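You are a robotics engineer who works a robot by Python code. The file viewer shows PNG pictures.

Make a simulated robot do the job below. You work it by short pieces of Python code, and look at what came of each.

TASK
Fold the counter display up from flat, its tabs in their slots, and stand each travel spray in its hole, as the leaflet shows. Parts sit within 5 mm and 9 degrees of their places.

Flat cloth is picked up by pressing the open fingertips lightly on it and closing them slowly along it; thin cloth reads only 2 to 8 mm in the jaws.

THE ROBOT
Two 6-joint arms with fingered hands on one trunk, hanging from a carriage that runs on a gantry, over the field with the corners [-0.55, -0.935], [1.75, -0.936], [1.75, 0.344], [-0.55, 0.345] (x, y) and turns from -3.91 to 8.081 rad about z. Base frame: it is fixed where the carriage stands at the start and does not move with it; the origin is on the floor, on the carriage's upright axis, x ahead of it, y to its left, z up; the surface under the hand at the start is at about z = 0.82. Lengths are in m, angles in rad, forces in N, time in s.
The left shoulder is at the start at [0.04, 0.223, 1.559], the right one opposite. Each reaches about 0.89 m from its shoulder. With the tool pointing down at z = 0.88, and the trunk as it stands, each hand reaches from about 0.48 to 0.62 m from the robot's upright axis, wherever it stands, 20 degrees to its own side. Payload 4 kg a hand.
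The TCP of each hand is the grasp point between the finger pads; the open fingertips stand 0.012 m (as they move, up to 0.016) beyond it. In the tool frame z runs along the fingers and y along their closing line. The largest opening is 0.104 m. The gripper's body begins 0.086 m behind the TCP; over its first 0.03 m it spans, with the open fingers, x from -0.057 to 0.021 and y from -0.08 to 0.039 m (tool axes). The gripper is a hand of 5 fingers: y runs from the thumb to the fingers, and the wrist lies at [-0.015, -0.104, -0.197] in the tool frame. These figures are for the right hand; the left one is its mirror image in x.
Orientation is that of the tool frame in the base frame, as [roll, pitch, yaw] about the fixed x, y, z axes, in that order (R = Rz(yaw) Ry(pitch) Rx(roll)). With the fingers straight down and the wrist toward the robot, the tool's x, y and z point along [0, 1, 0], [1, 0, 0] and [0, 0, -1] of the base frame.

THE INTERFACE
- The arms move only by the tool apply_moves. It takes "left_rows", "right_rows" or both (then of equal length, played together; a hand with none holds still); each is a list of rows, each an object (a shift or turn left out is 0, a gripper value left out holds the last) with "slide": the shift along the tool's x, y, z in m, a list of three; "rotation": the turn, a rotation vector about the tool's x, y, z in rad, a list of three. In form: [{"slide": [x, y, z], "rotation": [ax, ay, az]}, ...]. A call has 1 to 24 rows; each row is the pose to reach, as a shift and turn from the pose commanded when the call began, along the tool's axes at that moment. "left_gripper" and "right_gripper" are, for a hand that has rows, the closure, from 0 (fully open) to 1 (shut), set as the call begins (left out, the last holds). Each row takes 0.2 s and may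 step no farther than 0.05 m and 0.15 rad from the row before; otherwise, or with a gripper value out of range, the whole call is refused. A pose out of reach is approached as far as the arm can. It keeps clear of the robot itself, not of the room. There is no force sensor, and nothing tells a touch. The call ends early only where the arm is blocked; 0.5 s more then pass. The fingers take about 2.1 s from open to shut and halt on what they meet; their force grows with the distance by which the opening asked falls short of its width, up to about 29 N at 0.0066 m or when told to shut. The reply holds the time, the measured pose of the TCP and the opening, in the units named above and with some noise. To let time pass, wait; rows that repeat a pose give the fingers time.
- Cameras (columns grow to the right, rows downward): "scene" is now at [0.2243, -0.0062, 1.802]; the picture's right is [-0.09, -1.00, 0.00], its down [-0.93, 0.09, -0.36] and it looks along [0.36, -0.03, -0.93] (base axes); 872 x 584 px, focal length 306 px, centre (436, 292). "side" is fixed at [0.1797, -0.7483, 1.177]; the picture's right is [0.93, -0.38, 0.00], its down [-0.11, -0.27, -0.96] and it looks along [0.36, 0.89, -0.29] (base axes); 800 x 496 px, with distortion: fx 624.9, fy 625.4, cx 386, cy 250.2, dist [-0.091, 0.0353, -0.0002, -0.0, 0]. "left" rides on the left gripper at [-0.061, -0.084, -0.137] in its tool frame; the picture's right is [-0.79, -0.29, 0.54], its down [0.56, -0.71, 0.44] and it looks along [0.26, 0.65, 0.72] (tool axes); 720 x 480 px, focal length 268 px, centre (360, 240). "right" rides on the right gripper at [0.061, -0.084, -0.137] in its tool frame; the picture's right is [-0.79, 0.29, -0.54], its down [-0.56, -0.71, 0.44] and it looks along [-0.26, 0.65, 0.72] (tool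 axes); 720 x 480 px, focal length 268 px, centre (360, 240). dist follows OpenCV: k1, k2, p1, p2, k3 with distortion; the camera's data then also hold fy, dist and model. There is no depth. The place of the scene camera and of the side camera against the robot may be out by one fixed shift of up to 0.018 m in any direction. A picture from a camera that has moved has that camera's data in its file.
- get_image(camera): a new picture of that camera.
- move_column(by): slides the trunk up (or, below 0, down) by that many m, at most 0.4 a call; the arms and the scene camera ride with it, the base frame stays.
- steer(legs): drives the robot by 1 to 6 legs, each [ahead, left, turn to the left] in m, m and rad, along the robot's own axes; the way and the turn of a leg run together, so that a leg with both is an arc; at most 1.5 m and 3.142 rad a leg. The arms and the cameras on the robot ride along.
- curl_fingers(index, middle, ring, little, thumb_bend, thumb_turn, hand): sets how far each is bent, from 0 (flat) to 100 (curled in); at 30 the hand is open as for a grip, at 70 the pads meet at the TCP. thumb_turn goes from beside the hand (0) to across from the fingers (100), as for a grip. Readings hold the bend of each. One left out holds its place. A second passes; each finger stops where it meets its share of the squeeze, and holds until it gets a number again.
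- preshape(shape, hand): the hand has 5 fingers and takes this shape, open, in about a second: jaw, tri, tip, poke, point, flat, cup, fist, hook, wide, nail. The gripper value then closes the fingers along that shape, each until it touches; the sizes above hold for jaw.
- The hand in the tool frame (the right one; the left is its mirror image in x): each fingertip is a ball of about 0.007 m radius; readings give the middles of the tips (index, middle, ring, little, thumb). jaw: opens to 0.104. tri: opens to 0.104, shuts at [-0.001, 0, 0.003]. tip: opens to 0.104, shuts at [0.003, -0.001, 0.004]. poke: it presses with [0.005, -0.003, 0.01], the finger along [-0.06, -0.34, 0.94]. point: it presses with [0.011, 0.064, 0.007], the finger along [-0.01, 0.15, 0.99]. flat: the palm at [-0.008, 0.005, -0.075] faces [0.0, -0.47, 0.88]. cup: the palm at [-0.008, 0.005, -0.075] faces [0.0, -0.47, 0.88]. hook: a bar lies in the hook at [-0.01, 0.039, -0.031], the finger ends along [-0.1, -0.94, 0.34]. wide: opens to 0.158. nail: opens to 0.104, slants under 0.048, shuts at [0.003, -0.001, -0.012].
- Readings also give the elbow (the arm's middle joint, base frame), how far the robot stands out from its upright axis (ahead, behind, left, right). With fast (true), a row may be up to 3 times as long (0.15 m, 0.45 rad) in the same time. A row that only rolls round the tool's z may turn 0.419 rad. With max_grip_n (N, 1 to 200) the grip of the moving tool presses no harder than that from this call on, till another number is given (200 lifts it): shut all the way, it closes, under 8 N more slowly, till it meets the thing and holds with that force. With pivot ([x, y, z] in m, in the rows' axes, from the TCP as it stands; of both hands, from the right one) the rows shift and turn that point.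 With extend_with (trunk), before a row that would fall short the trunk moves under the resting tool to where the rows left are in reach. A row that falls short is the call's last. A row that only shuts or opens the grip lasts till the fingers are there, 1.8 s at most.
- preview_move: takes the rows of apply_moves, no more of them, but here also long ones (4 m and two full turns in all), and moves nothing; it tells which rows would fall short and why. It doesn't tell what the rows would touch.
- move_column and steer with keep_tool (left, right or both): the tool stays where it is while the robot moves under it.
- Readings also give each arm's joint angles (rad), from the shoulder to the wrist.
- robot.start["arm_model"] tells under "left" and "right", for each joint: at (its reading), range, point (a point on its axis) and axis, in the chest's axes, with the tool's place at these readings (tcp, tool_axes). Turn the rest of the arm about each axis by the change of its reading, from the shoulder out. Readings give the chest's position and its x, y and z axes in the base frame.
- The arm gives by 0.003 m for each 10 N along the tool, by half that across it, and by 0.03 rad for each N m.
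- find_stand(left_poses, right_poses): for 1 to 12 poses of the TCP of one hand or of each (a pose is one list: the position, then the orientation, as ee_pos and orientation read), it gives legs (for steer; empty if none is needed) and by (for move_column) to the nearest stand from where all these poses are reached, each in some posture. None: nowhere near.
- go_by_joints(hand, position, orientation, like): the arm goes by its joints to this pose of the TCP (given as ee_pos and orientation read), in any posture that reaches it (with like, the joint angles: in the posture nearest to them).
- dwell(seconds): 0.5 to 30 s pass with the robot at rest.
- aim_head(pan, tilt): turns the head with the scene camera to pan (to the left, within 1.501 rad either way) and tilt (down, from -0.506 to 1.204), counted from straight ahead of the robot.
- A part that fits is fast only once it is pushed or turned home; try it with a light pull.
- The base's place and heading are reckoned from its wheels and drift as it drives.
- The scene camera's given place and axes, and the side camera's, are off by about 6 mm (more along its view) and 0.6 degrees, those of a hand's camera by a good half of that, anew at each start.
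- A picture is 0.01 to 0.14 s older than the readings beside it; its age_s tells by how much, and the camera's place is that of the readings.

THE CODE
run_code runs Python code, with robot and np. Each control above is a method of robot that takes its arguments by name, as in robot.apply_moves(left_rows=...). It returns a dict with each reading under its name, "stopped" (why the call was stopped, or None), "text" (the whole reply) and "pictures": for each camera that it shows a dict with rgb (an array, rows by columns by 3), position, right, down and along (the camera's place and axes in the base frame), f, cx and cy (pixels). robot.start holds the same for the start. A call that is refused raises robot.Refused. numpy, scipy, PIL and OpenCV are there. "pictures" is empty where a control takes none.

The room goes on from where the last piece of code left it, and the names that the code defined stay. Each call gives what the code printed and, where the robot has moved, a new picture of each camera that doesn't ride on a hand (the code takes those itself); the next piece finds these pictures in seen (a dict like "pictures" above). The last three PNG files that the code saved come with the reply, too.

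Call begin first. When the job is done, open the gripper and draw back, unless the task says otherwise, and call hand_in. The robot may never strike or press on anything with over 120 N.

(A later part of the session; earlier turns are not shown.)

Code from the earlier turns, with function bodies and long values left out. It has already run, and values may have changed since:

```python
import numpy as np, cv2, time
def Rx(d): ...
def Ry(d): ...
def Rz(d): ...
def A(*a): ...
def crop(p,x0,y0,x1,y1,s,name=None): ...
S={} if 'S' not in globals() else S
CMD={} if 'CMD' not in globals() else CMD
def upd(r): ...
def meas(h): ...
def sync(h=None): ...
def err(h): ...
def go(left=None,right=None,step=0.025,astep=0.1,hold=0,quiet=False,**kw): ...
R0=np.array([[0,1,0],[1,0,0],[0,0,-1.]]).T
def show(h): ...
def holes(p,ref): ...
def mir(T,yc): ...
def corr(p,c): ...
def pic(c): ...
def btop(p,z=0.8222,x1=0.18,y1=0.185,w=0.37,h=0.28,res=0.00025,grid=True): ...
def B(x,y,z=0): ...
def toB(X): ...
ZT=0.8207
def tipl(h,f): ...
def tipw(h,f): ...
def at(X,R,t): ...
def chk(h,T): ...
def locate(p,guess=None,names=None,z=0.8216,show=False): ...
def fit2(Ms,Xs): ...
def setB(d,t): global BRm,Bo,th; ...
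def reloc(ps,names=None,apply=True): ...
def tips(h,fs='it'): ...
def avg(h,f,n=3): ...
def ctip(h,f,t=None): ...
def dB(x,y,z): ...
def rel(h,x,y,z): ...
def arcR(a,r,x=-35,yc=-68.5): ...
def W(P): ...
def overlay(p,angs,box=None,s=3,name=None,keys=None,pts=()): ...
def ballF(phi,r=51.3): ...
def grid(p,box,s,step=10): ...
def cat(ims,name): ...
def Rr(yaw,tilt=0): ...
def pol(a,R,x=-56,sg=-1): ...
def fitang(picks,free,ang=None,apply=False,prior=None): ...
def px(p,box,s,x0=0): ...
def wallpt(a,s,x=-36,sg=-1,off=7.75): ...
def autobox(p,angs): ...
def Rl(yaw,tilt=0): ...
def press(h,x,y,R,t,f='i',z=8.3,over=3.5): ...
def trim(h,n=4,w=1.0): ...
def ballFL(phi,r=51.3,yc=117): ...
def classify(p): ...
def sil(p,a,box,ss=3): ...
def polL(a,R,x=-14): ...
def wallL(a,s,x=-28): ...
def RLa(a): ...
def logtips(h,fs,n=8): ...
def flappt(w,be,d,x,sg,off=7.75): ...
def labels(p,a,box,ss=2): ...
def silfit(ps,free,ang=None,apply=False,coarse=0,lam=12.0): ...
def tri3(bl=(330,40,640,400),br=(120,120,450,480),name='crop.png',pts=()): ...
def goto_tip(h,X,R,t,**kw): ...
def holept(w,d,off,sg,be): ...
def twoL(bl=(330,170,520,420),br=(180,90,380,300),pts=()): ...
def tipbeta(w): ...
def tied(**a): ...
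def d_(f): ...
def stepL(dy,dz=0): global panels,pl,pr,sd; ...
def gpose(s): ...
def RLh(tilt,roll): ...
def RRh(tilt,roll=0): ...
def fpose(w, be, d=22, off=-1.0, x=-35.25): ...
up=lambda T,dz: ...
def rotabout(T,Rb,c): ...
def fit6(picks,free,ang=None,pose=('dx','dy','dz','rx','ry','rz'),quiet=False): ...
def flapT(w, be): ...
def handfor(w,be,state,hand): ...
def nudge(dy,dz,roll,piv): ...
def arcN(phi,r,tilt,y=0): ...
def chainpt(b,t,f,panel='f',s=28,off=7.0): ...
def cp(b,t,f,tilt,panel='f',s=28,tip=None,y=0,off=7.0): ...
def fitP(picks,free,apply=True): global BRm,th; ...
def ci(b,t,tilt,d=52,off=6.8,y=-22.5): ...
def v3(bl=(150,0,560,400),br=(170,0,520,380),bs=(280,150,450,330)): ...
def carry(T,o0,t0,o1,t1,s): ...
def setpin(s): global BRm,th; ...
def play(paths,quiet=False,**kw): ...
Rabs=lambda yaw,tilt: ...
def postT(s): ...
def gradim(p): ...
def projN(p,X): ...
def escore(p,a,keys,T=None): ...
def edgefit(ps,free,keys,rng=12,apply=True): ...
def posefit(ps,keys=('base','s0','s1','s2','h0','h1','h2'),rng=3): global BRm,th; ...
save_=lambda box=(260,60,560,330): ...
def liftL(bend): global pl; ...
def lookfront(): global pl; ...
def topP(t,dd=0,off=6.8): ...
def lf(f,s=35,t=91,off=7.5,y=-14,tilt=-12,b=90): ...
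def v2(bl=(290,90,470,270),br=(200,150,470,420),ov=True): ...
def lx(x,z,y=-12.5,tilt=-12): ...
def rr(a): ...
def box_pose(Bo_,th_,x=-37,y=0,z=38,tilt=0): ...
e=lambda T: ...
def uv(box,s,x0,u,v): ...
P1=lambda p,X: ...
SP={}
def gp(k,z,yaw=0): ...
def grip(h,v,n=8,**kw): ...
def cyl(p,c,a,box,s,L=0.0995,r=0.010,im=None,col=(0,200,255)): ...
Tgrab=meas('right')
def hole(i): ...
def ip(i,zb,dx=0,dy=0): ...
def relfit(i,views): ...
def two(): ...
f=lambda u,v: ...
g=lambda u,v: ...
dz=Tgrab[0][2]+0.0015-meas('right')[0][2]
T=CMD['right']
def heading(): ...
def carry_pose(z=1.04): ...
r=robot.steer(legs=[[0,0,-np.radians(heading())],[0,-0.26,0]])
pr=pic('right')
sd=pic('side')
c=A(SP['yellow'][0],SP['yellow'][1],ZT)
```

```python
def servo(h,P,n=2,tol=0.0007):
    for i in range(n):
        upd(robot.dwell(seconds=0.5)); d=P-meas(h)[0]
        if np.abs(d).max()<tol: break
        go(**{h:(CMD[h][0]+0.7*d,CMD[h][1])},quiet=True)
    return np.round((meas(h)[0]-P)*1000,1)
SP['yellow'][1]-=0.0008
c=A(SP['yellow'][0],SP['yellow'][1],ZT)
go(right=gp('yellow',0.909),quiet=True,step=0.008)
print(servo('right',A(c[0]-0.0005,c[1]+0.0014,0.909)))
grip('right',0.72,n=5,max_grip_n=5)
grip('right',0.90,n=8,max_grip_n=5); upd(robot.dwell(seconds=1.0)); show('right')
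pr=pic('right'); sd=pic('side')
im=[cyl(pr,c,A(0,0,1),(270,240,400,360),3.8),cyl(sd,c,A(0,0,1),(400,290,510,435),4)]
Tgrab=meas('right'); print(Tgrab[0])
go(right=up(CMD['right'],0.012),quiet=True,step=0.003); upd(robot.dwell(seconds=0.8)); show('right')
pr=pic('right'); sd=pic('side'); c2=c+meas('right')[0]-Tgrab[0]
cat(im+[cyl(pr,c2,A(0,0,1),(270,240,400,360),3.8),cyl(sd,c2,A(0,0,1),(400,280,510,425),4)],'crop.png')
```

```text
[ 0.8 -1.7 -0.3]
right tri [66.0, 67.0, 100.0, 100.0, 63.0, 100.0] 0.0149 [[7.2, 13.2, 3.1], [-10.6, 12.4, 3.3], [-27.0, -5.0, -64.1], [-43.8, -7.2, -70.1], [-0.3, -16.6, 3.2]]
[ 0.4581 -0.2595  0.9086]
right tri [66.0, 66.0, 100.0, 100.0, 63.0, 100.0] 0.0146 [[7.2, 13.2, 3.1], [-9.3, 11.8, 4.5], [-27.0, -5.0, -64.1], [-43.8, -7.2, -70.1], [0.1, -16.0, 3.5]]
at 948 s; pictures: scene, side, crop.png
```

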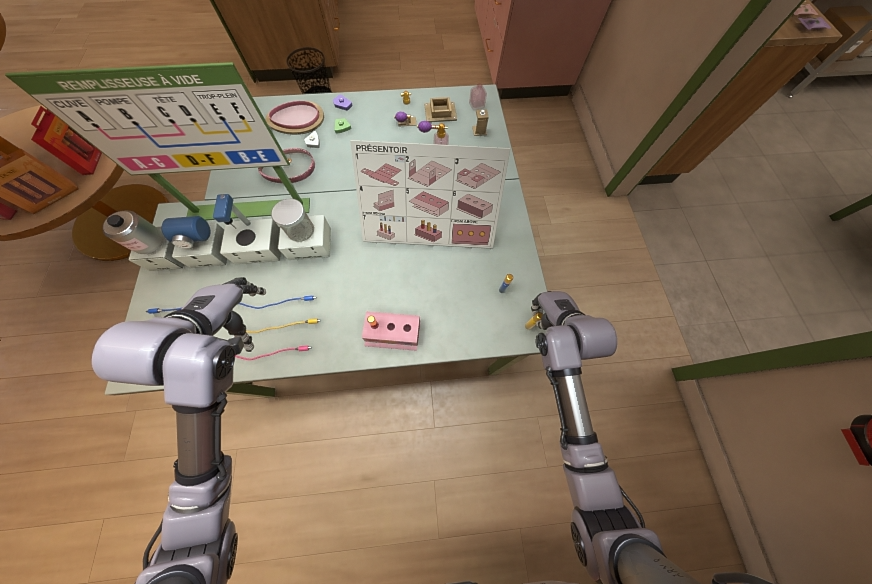

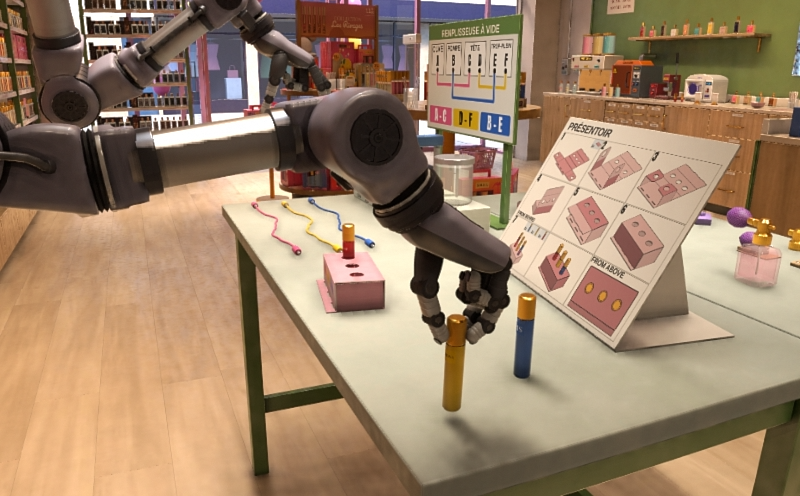

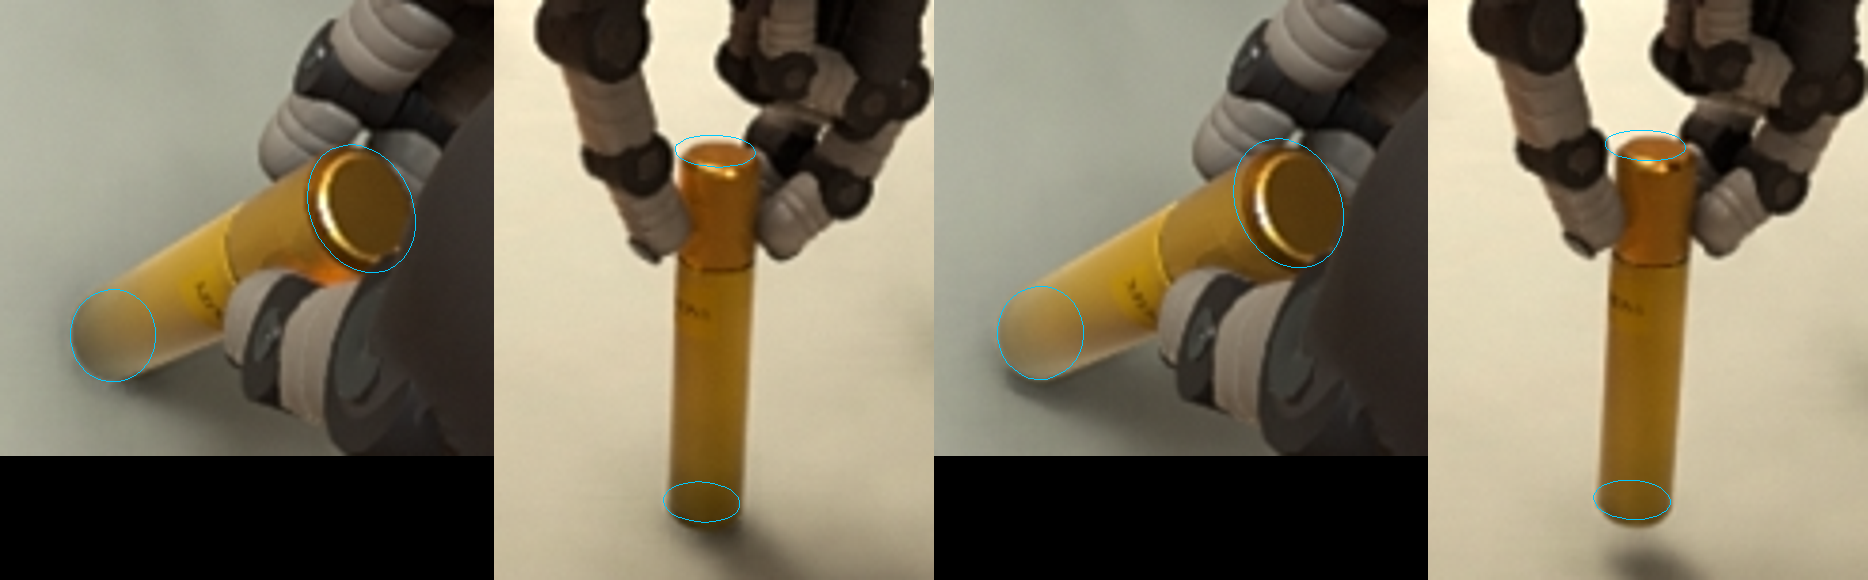

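```python
go(right=up(CMD['right'],0.05),quiet=True,step=0.012)
go(right=carry_pose(),quiet=True,step=0.02)
r=robot.steer(legs=[[0,0.26,0],[0,0,np.radians(17)]]); upd(r); sync(); print(r['stopped'],S['chest position'],heading(),S['right_grip_width'])
print(chk('right',ip(1,75)))
go(right=ip(1,118),quiet=True,step=0.015,astep=0.06)
go(right=ip(1,73),quiet=True,step=0.008); upd(robot.dwell(seconds=0.6))
print(err('right'),S['right_grip_width'],(meas('right')[0]-hole(1))*1000)
pr=pic('right'); sd=pic('side'); two()
```

```text
None [0.0258, 0.3103, 1.4528] 15.855670863831463 0.0126
right q=[-0.22 -0.1   0.    2.07 -0.36 -1.25  0.42] e=0.0002 elbow=[0.07 0.13 1.11] wrist=[0.38 0.14 1.18]
(array([ 1.555 ,  1.3661, -0.2   ]), array([-0.1296, -0.0683, -0.0598])) 0.0126 [  0.5987   2.768  113.1418]
at 958 s; pictures: scene, side, crop.png
```

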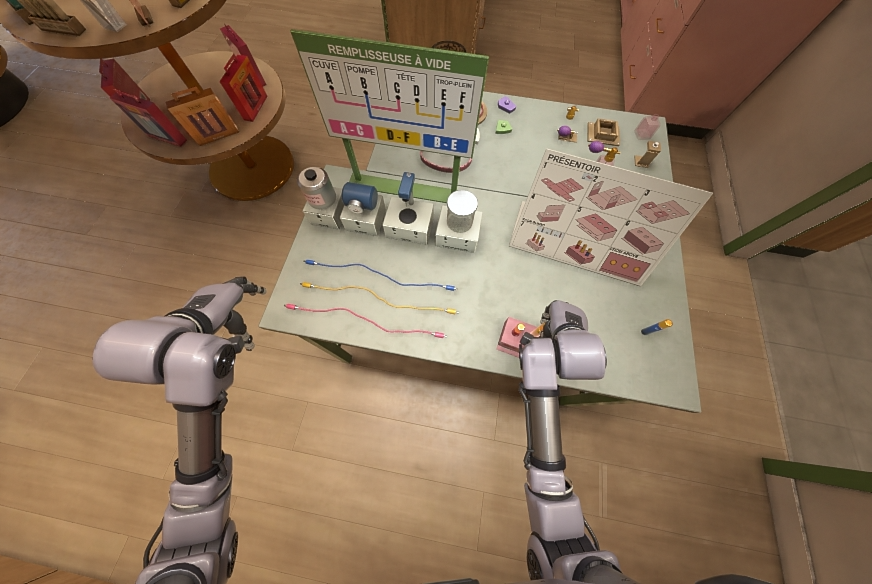

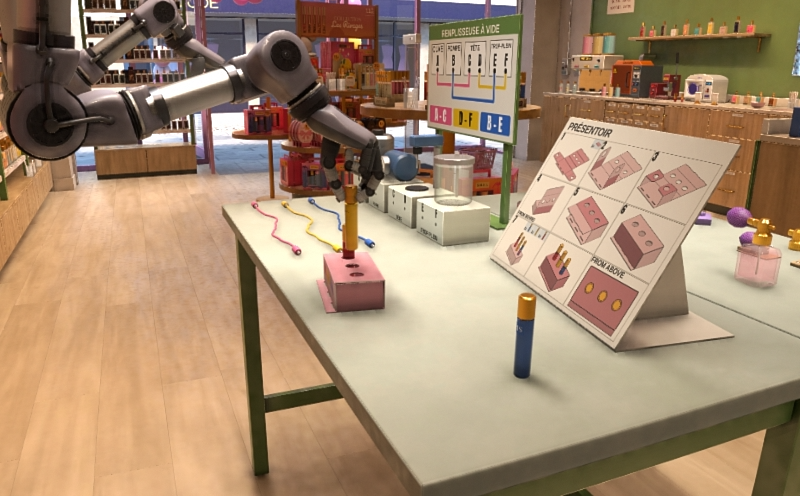

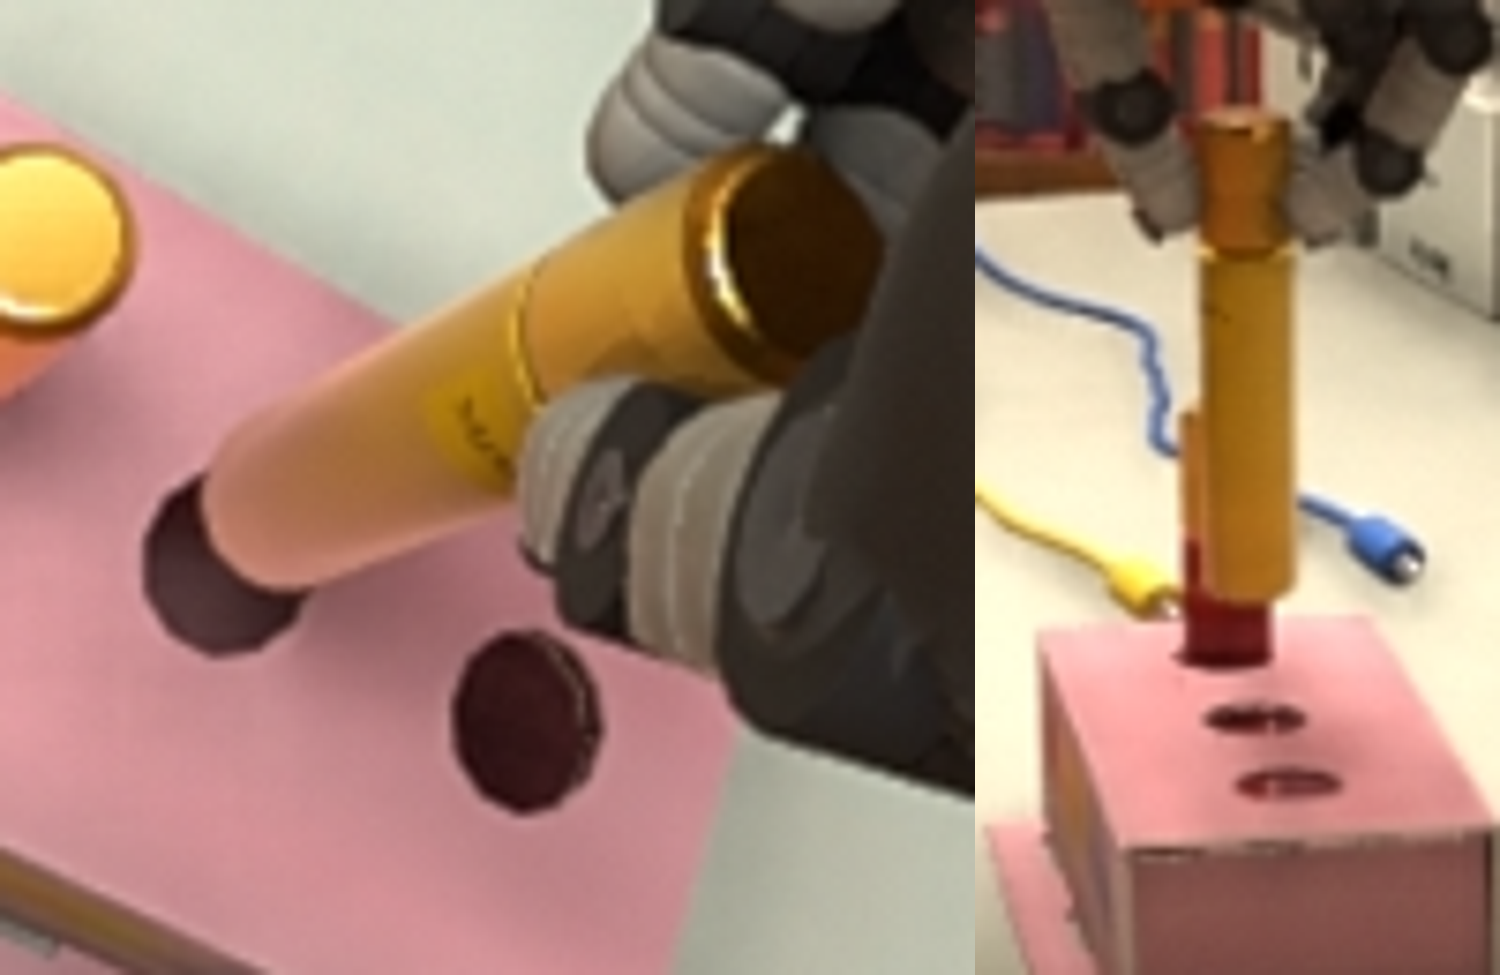

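```python
x=relfit(1,[(pr,f(227,565),f(281,506),f(805,255),1),(sd,g(1255,718),g(1250,590),g(1242,118),1)])
assert np.hypot(x[0],x[1])<7
P=meas('right')[0]+A(-x[0],-x[1],5-x[2])/1000; T=CMD['right']
go(right=(T[0]+P-meas('right')[0],T[1]),quiet=True,step=0.005)
print(servo('right',P,n=2),S['right_grip_width'])
pr=pic('right'); sd=pic('side'); two()
```

```text
foot rel hole (world mm) [ 0.2  4.  27.7] tilt deg [-0.5 -2. ] res [ 0.1 -0.1 -0.1 -0.  -0.3 -0.4  0.   0.6 -0.  -0.1]
[-0.6 -0.3  1. ] 0.0126
at 961 s; pictures: scene, side, crop.png
```

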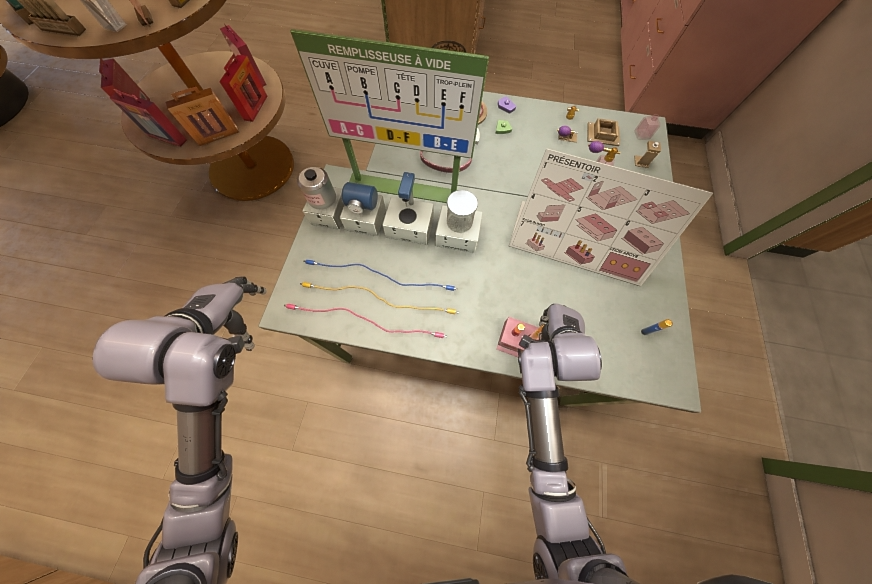

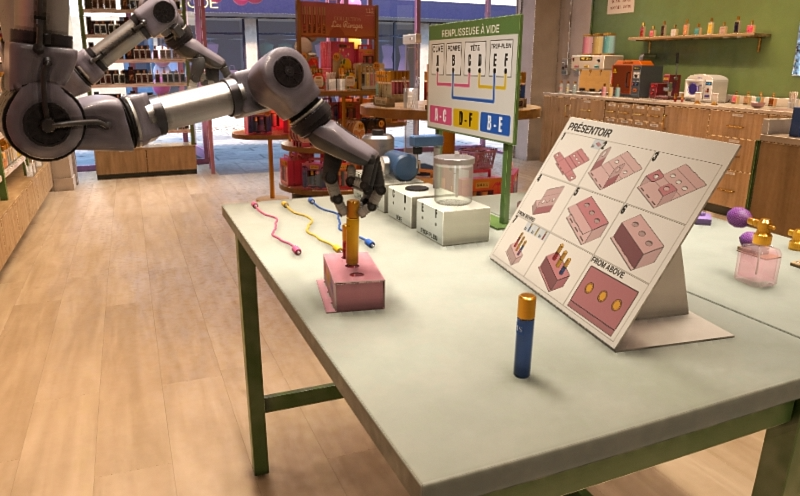

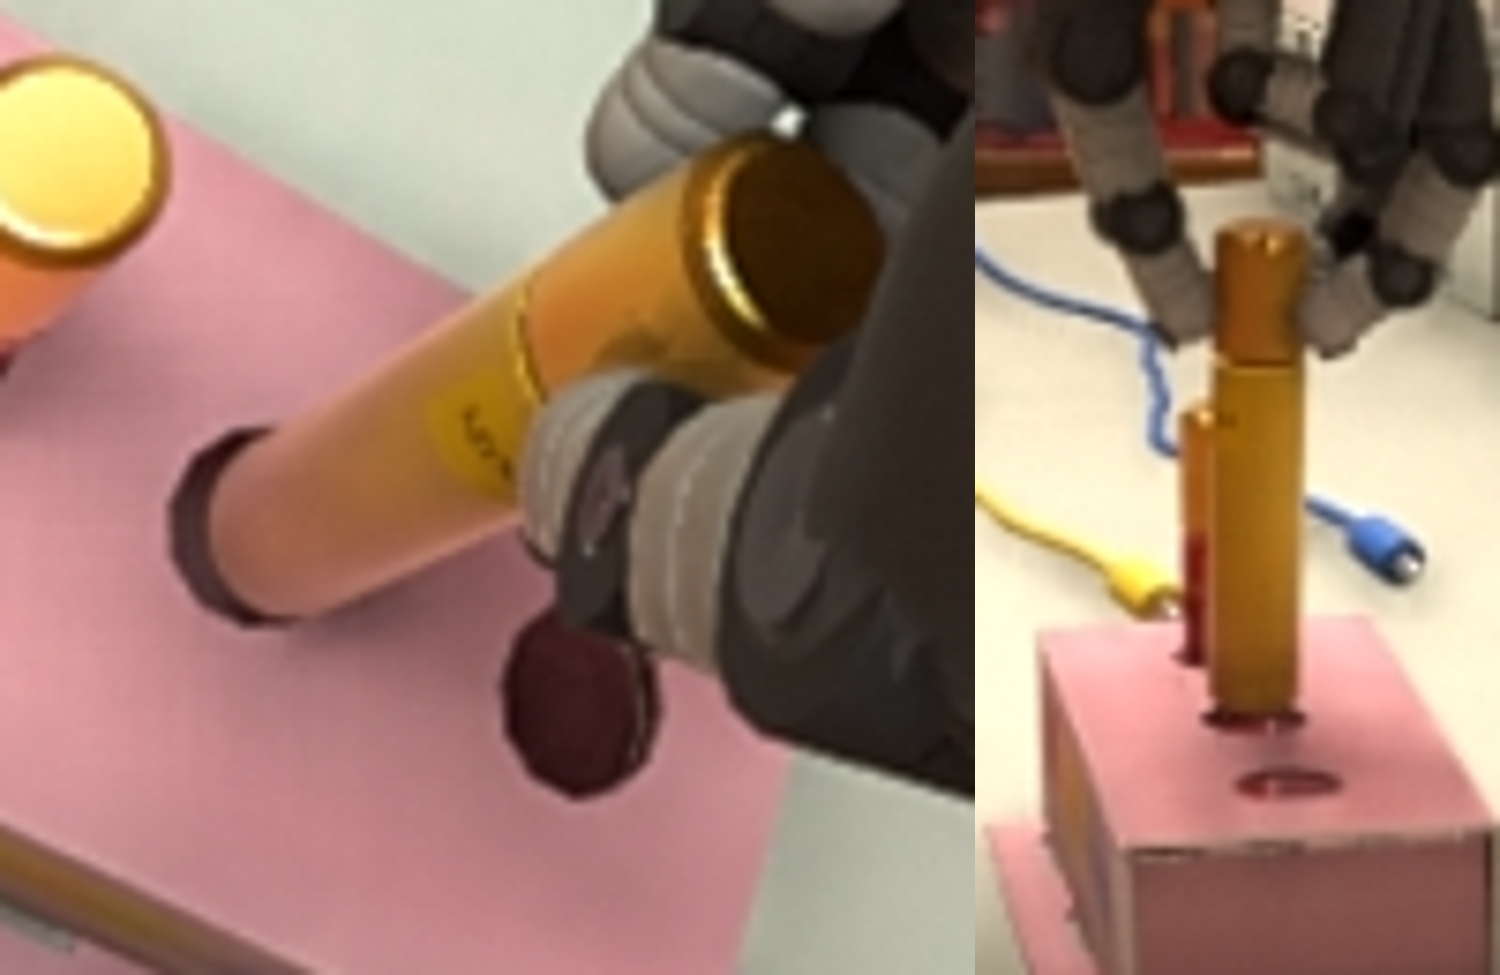

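```python
x=relfit(1,[(pr,f(260,527),f(288,533),f(805,240),1),(sd,g(1254,718),g(1253,702),g(1262,228),1)])
assert np.hypot(x[0],x[1])<5
P=meas('right')[0]+A(-x[0],-x[1],2.5-x[2])/1000; T=CMD['right']
go(right=(T[0]+P-meas('right')[0],T[1]),quiet=True,step=0.001)
print(servo('right',P,n=1),S['right_grip_width']); upd(robot.dwell(seconds=0.5)); show('right')
pr=pic('right'); sd=pic('side'); two()
```

```text
foot rel hole (world mm) [-1.1 -1.8  5.2] tilt deg [ 2.  -1.1] res [ 0.2 -0.  -0.1  0.  -0.2 -0.6  0.2  0.7  0.1 -0.1]
[ 0.6 -0.9  0.5] 0.0126
right tri [65.0, 66.0, 100.0, 100.0, 64.0, 100.0] 0.0126 [[6.7, 13.3, 5.5], [-9.6, 13.4, 4.7], [-27.0, -5.0, -64.1], [-43.8, -7.2, -70.1], [0.2, -15.8, 2.9]]
at 963 s; pictures: scene, side, crop.png
```

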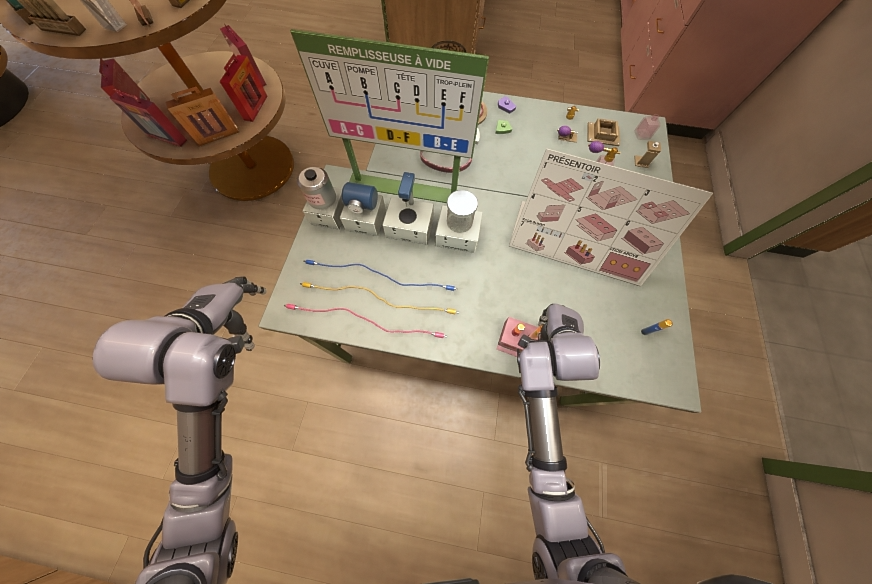

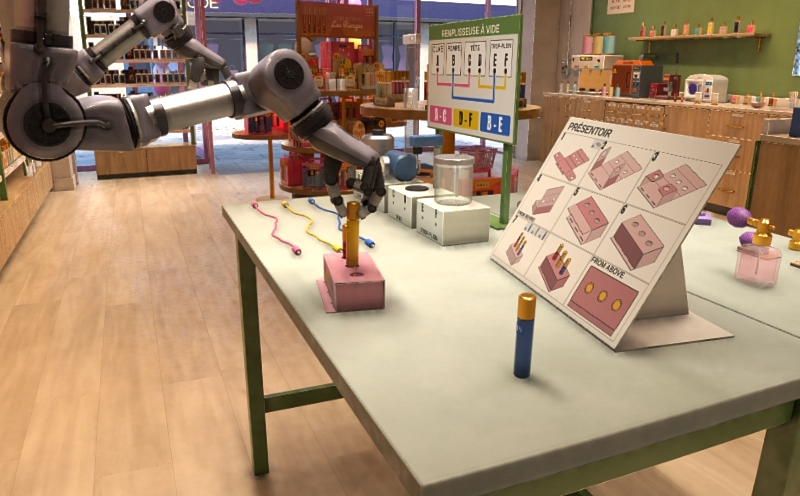

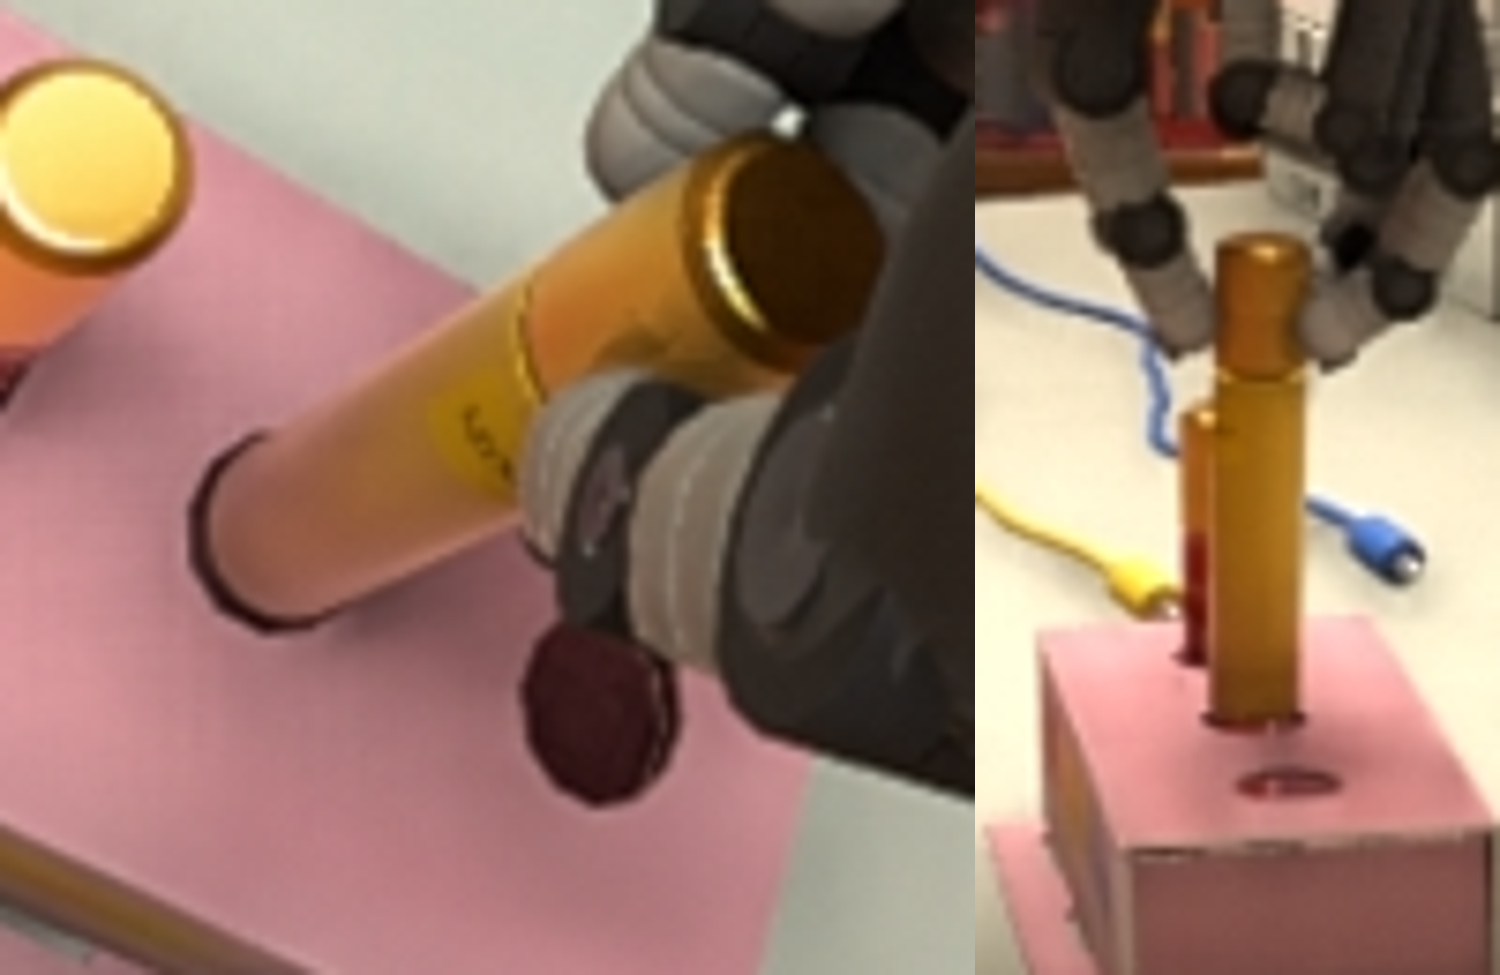

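```python
go(right=up(CMD['right'],-0.010),quiet=True,step=0.002); upd(robot.dwell(seconds=0.5))
pr=pic('right'); im1=crop(pr,260,260,390,390,5.5)
p,R=meas('right'); piv=CMD['right'][0]+A(-0.0028,0.0015,-0.080)
Rw=Ry(-1.8)@Rx(-1.0); T=CMD['right']
go(right=(piv+Rw@(T[0]-piv)+A(0,0,-0.004),Rw@T[1]),quiet=True,step=0.002,astep=0.01); upd(robot.dwell(seconds=0.5))
print(err('right'),S['right_grip_width'],meas('right')[0][2],Tgrab[0][2])
pr=pic('right'); sd=pic('side'); cat([im1,crop(pr,260,260,390,390,5.5),crop(sd,315,190,385,320,5.5)],'crop.png')
```

```text
(array([0.3599, 1.378 , 0.6884]), array([-0.0198, -0.1992, -0.031 ])) 0.0134 0.9434 0.9086
at 967 s; pictures: scene, side, crop.png
```

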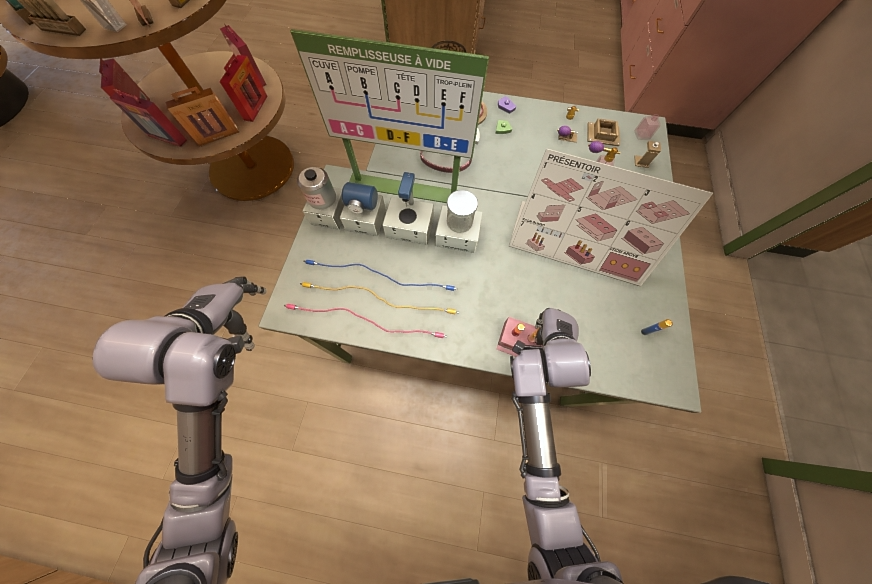

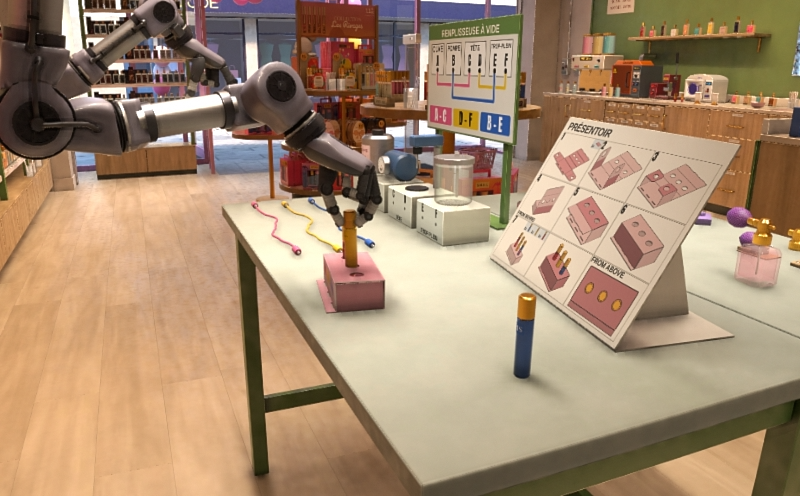

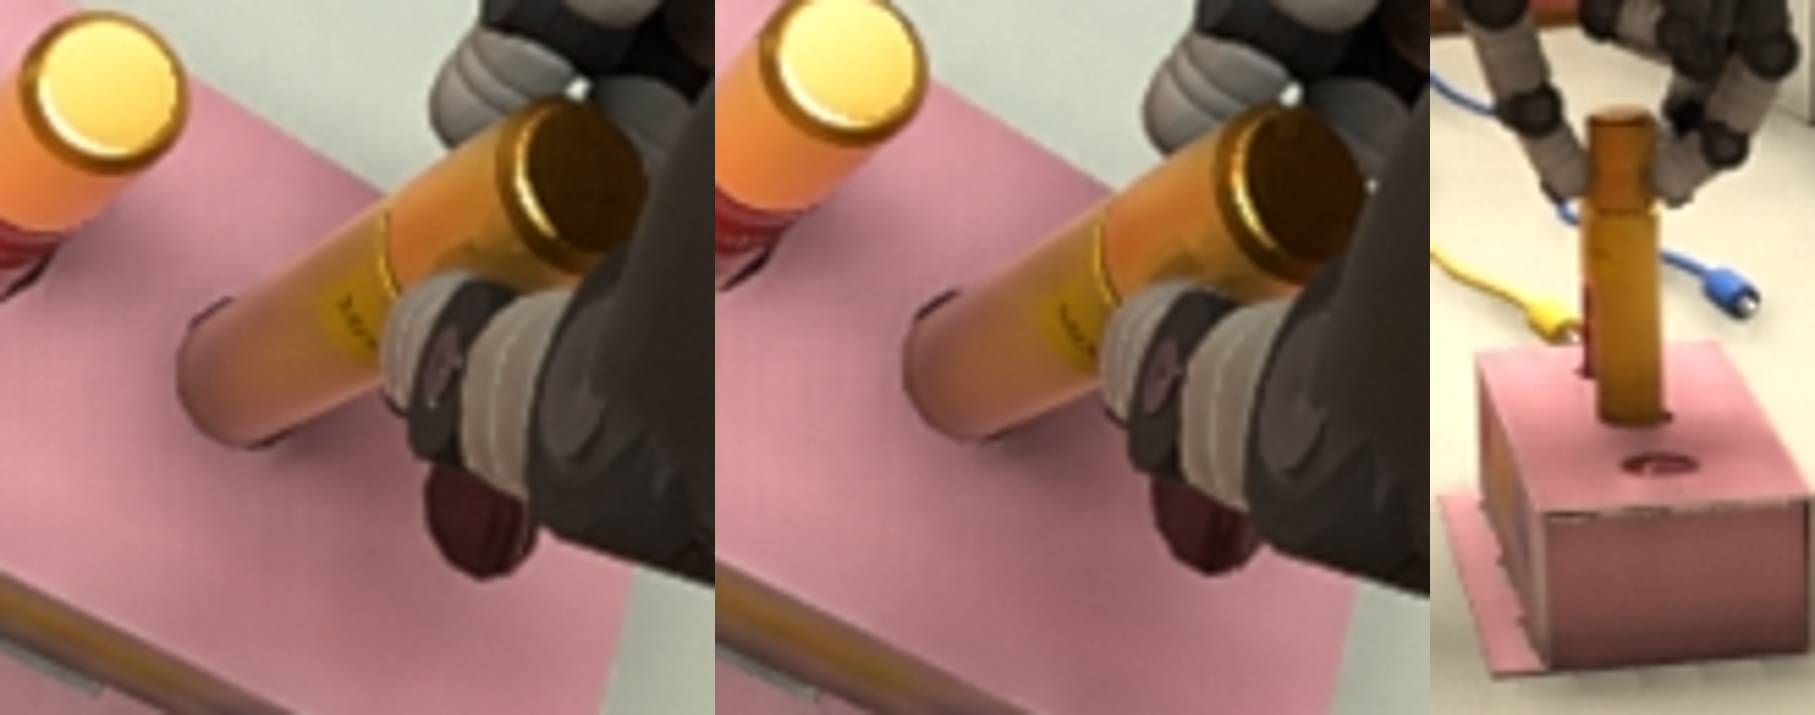

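```python
T=CMD['right']; dz=Tgrab[0][2]+0.0015-meas('right')[0][2]
go(right=(T[0]+A(0.0018,-0.0004,-0.006),T[1]),quiet=True,step=0.002)
go(right=up(CMD['right'],dz+0.006),quiet=True,step=0.003); upd(robot.dwell(seconds=0.6))
print(err('right'),S['right_grip_width'],meas('right')[0][2])
pr=pic('right'); sd=pic('side'); cat([crop(pr,270,240,400,370,7.5),crop(sd,315,190,385,320,7.5)],'crop.png')
```

```text
(array([2.0599, 2.278 , 0.9884]), array([-0.0198, -0.1992, -0.031 ])) 0.0145 0.9104
at 971 s; pictures: scene, side, crop.png
```

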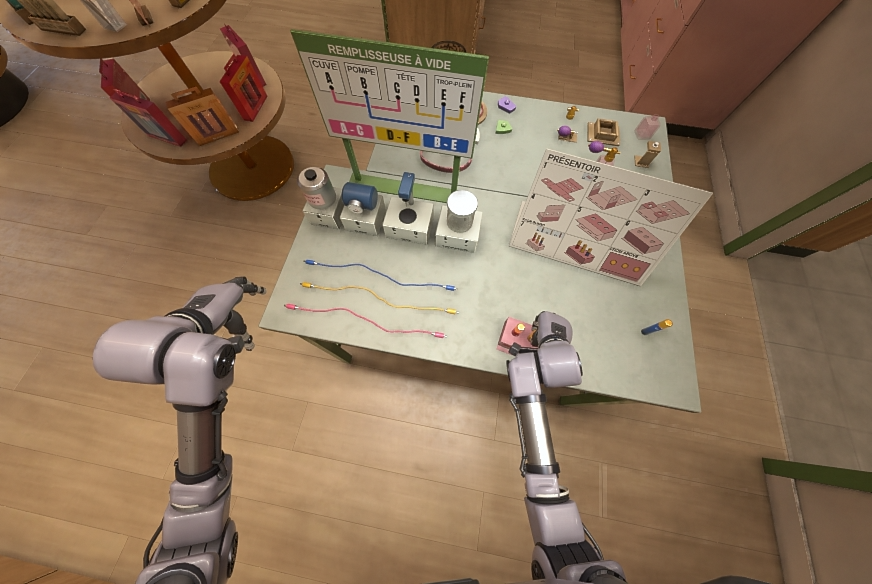

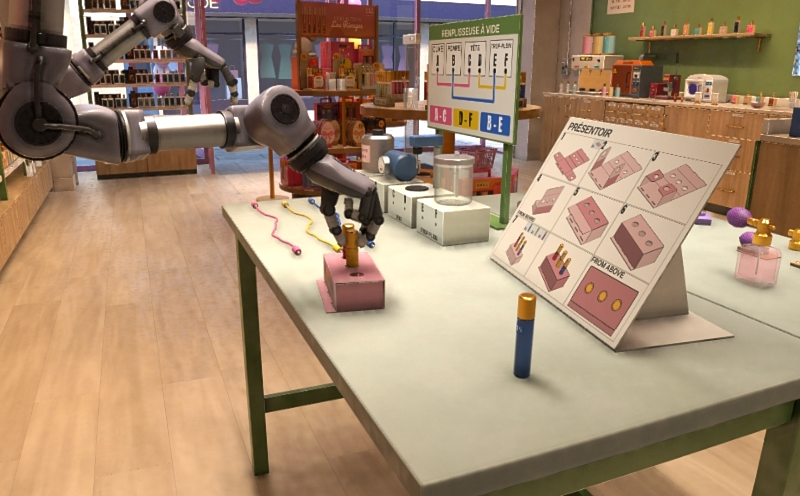

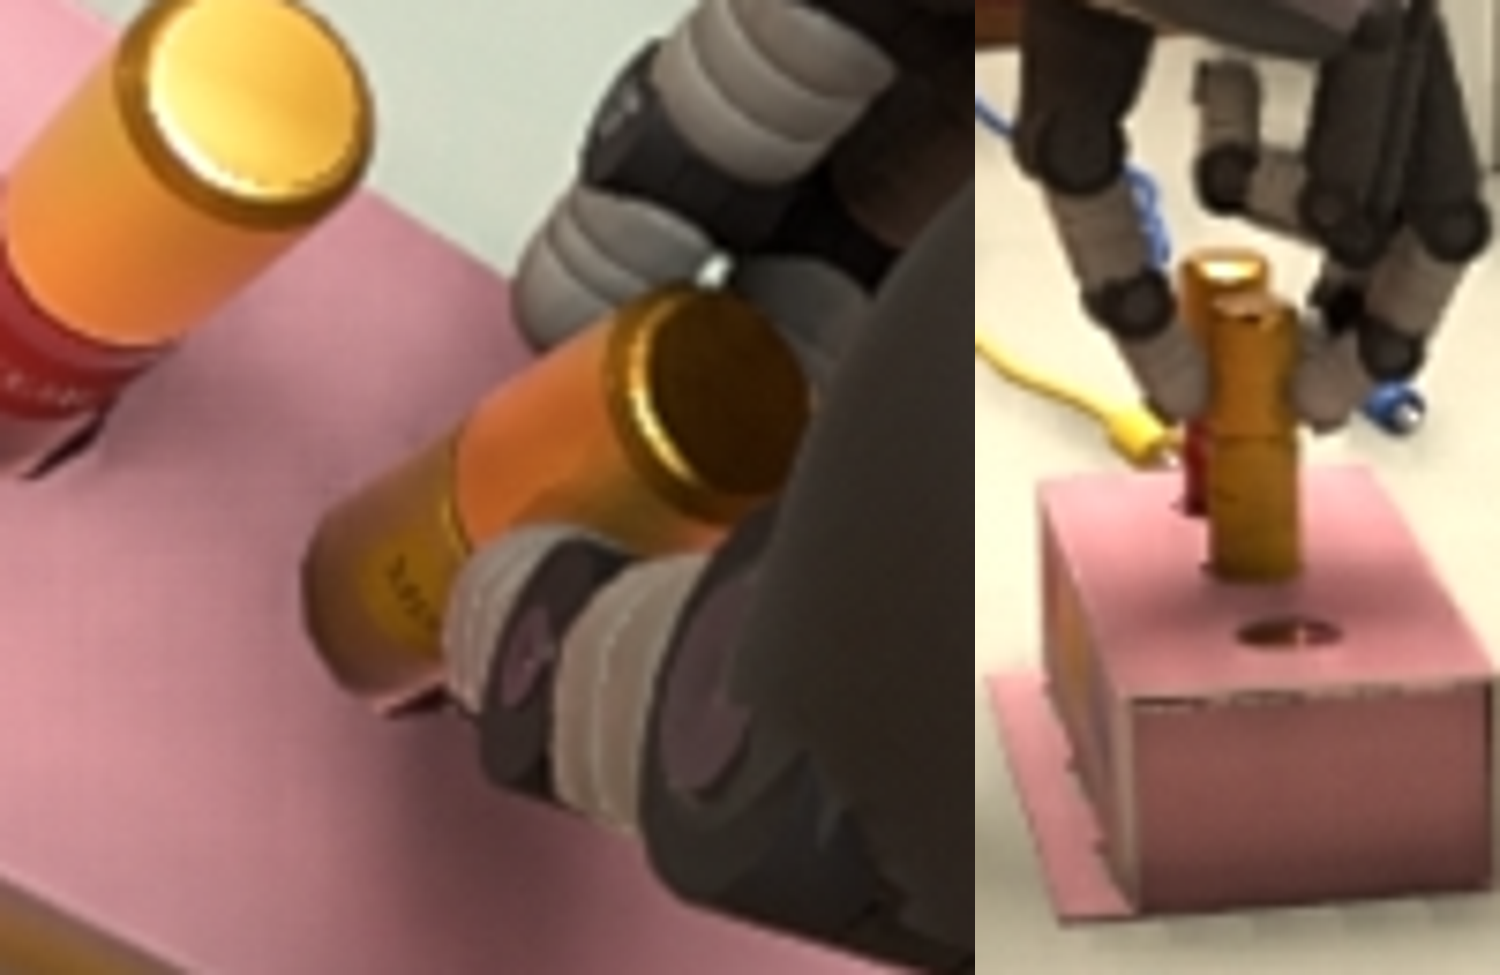

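```python
T=CMD['right']; go(right=(T[0]+A(-0.0005,-0.0005,-0.0008),T[1]),quiet=True); upd(robot.dwell(seconds=0.5))
grip('right',0.58,n=6); upd(robot.dwell(seconds=0.8)); show('right')
go(right=up(CMD['right'],0.03),quiet=True,step=0.008)
go(right=up(CMD['right'],0.03),quiet=True)
pr=pic('right'); sd=pic('side'); cat([crop(pr,160,190,420,450,3.7),crop(sd,310,190,400,320,7.4)],'crop2.png')
go(right=up(CMD['right'],0.04),quiet=True)
go(right=carry_pose(),quiet=True)
r=robot.steer(legs=[[0,0,-np.radians(heading())],[0.05,-0.21,0]]); upd(r); sync(); print(r['stopped'],S['chest position'],heading())
grip('right',0.52,n=3,max_grip_n=5)
print(chk('right',gp('blue',0.95)))
go(right=gp('blue',0.98),quiet=True)
go(right=gp('blue',0.94),quiet=True,step=0.01); upd(robot.dwell(seconds=0.6)); print(err('right'))
pr=pic('right'); sd=pic('side')
c=A(SP['blue'][0],SP['blue'][1],ZT)
cat([cyl(pr,c,A(0,0,1),(260,250,390,380),7.4),cyl(sd,c,A(0,0,1),(460,220,610,420),4.8)],'crop.png')
```

```text
right tri [53.0, 53.0, 95.0, 96.0, 53.0, 100.0] 0.043 [[8.0, 29.2, 3.8], [-9.6, 29.1, 4.0], [-25.9, -6.8, -55.1], [-42.6, -9.6, -61.9], [0.1, -29.1, 2.8]]
None [0.0742, 0.1023, 1.4529] -0.22345240720191156
right q=[ 0.06  0.1   0.    1.72  0.1  -1.13  0.01] e=0.0000 elbow=[ 0.16 -0.16  1.11] wrist=[ 0.47 -0.22  1.15]
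(array([-1.1545,  1.128 , -0.6   ]), array([-0.0576,  0.1484,  0.2408]))
at 986 s; pictures: scene, side, crop2.png, crop.png
```

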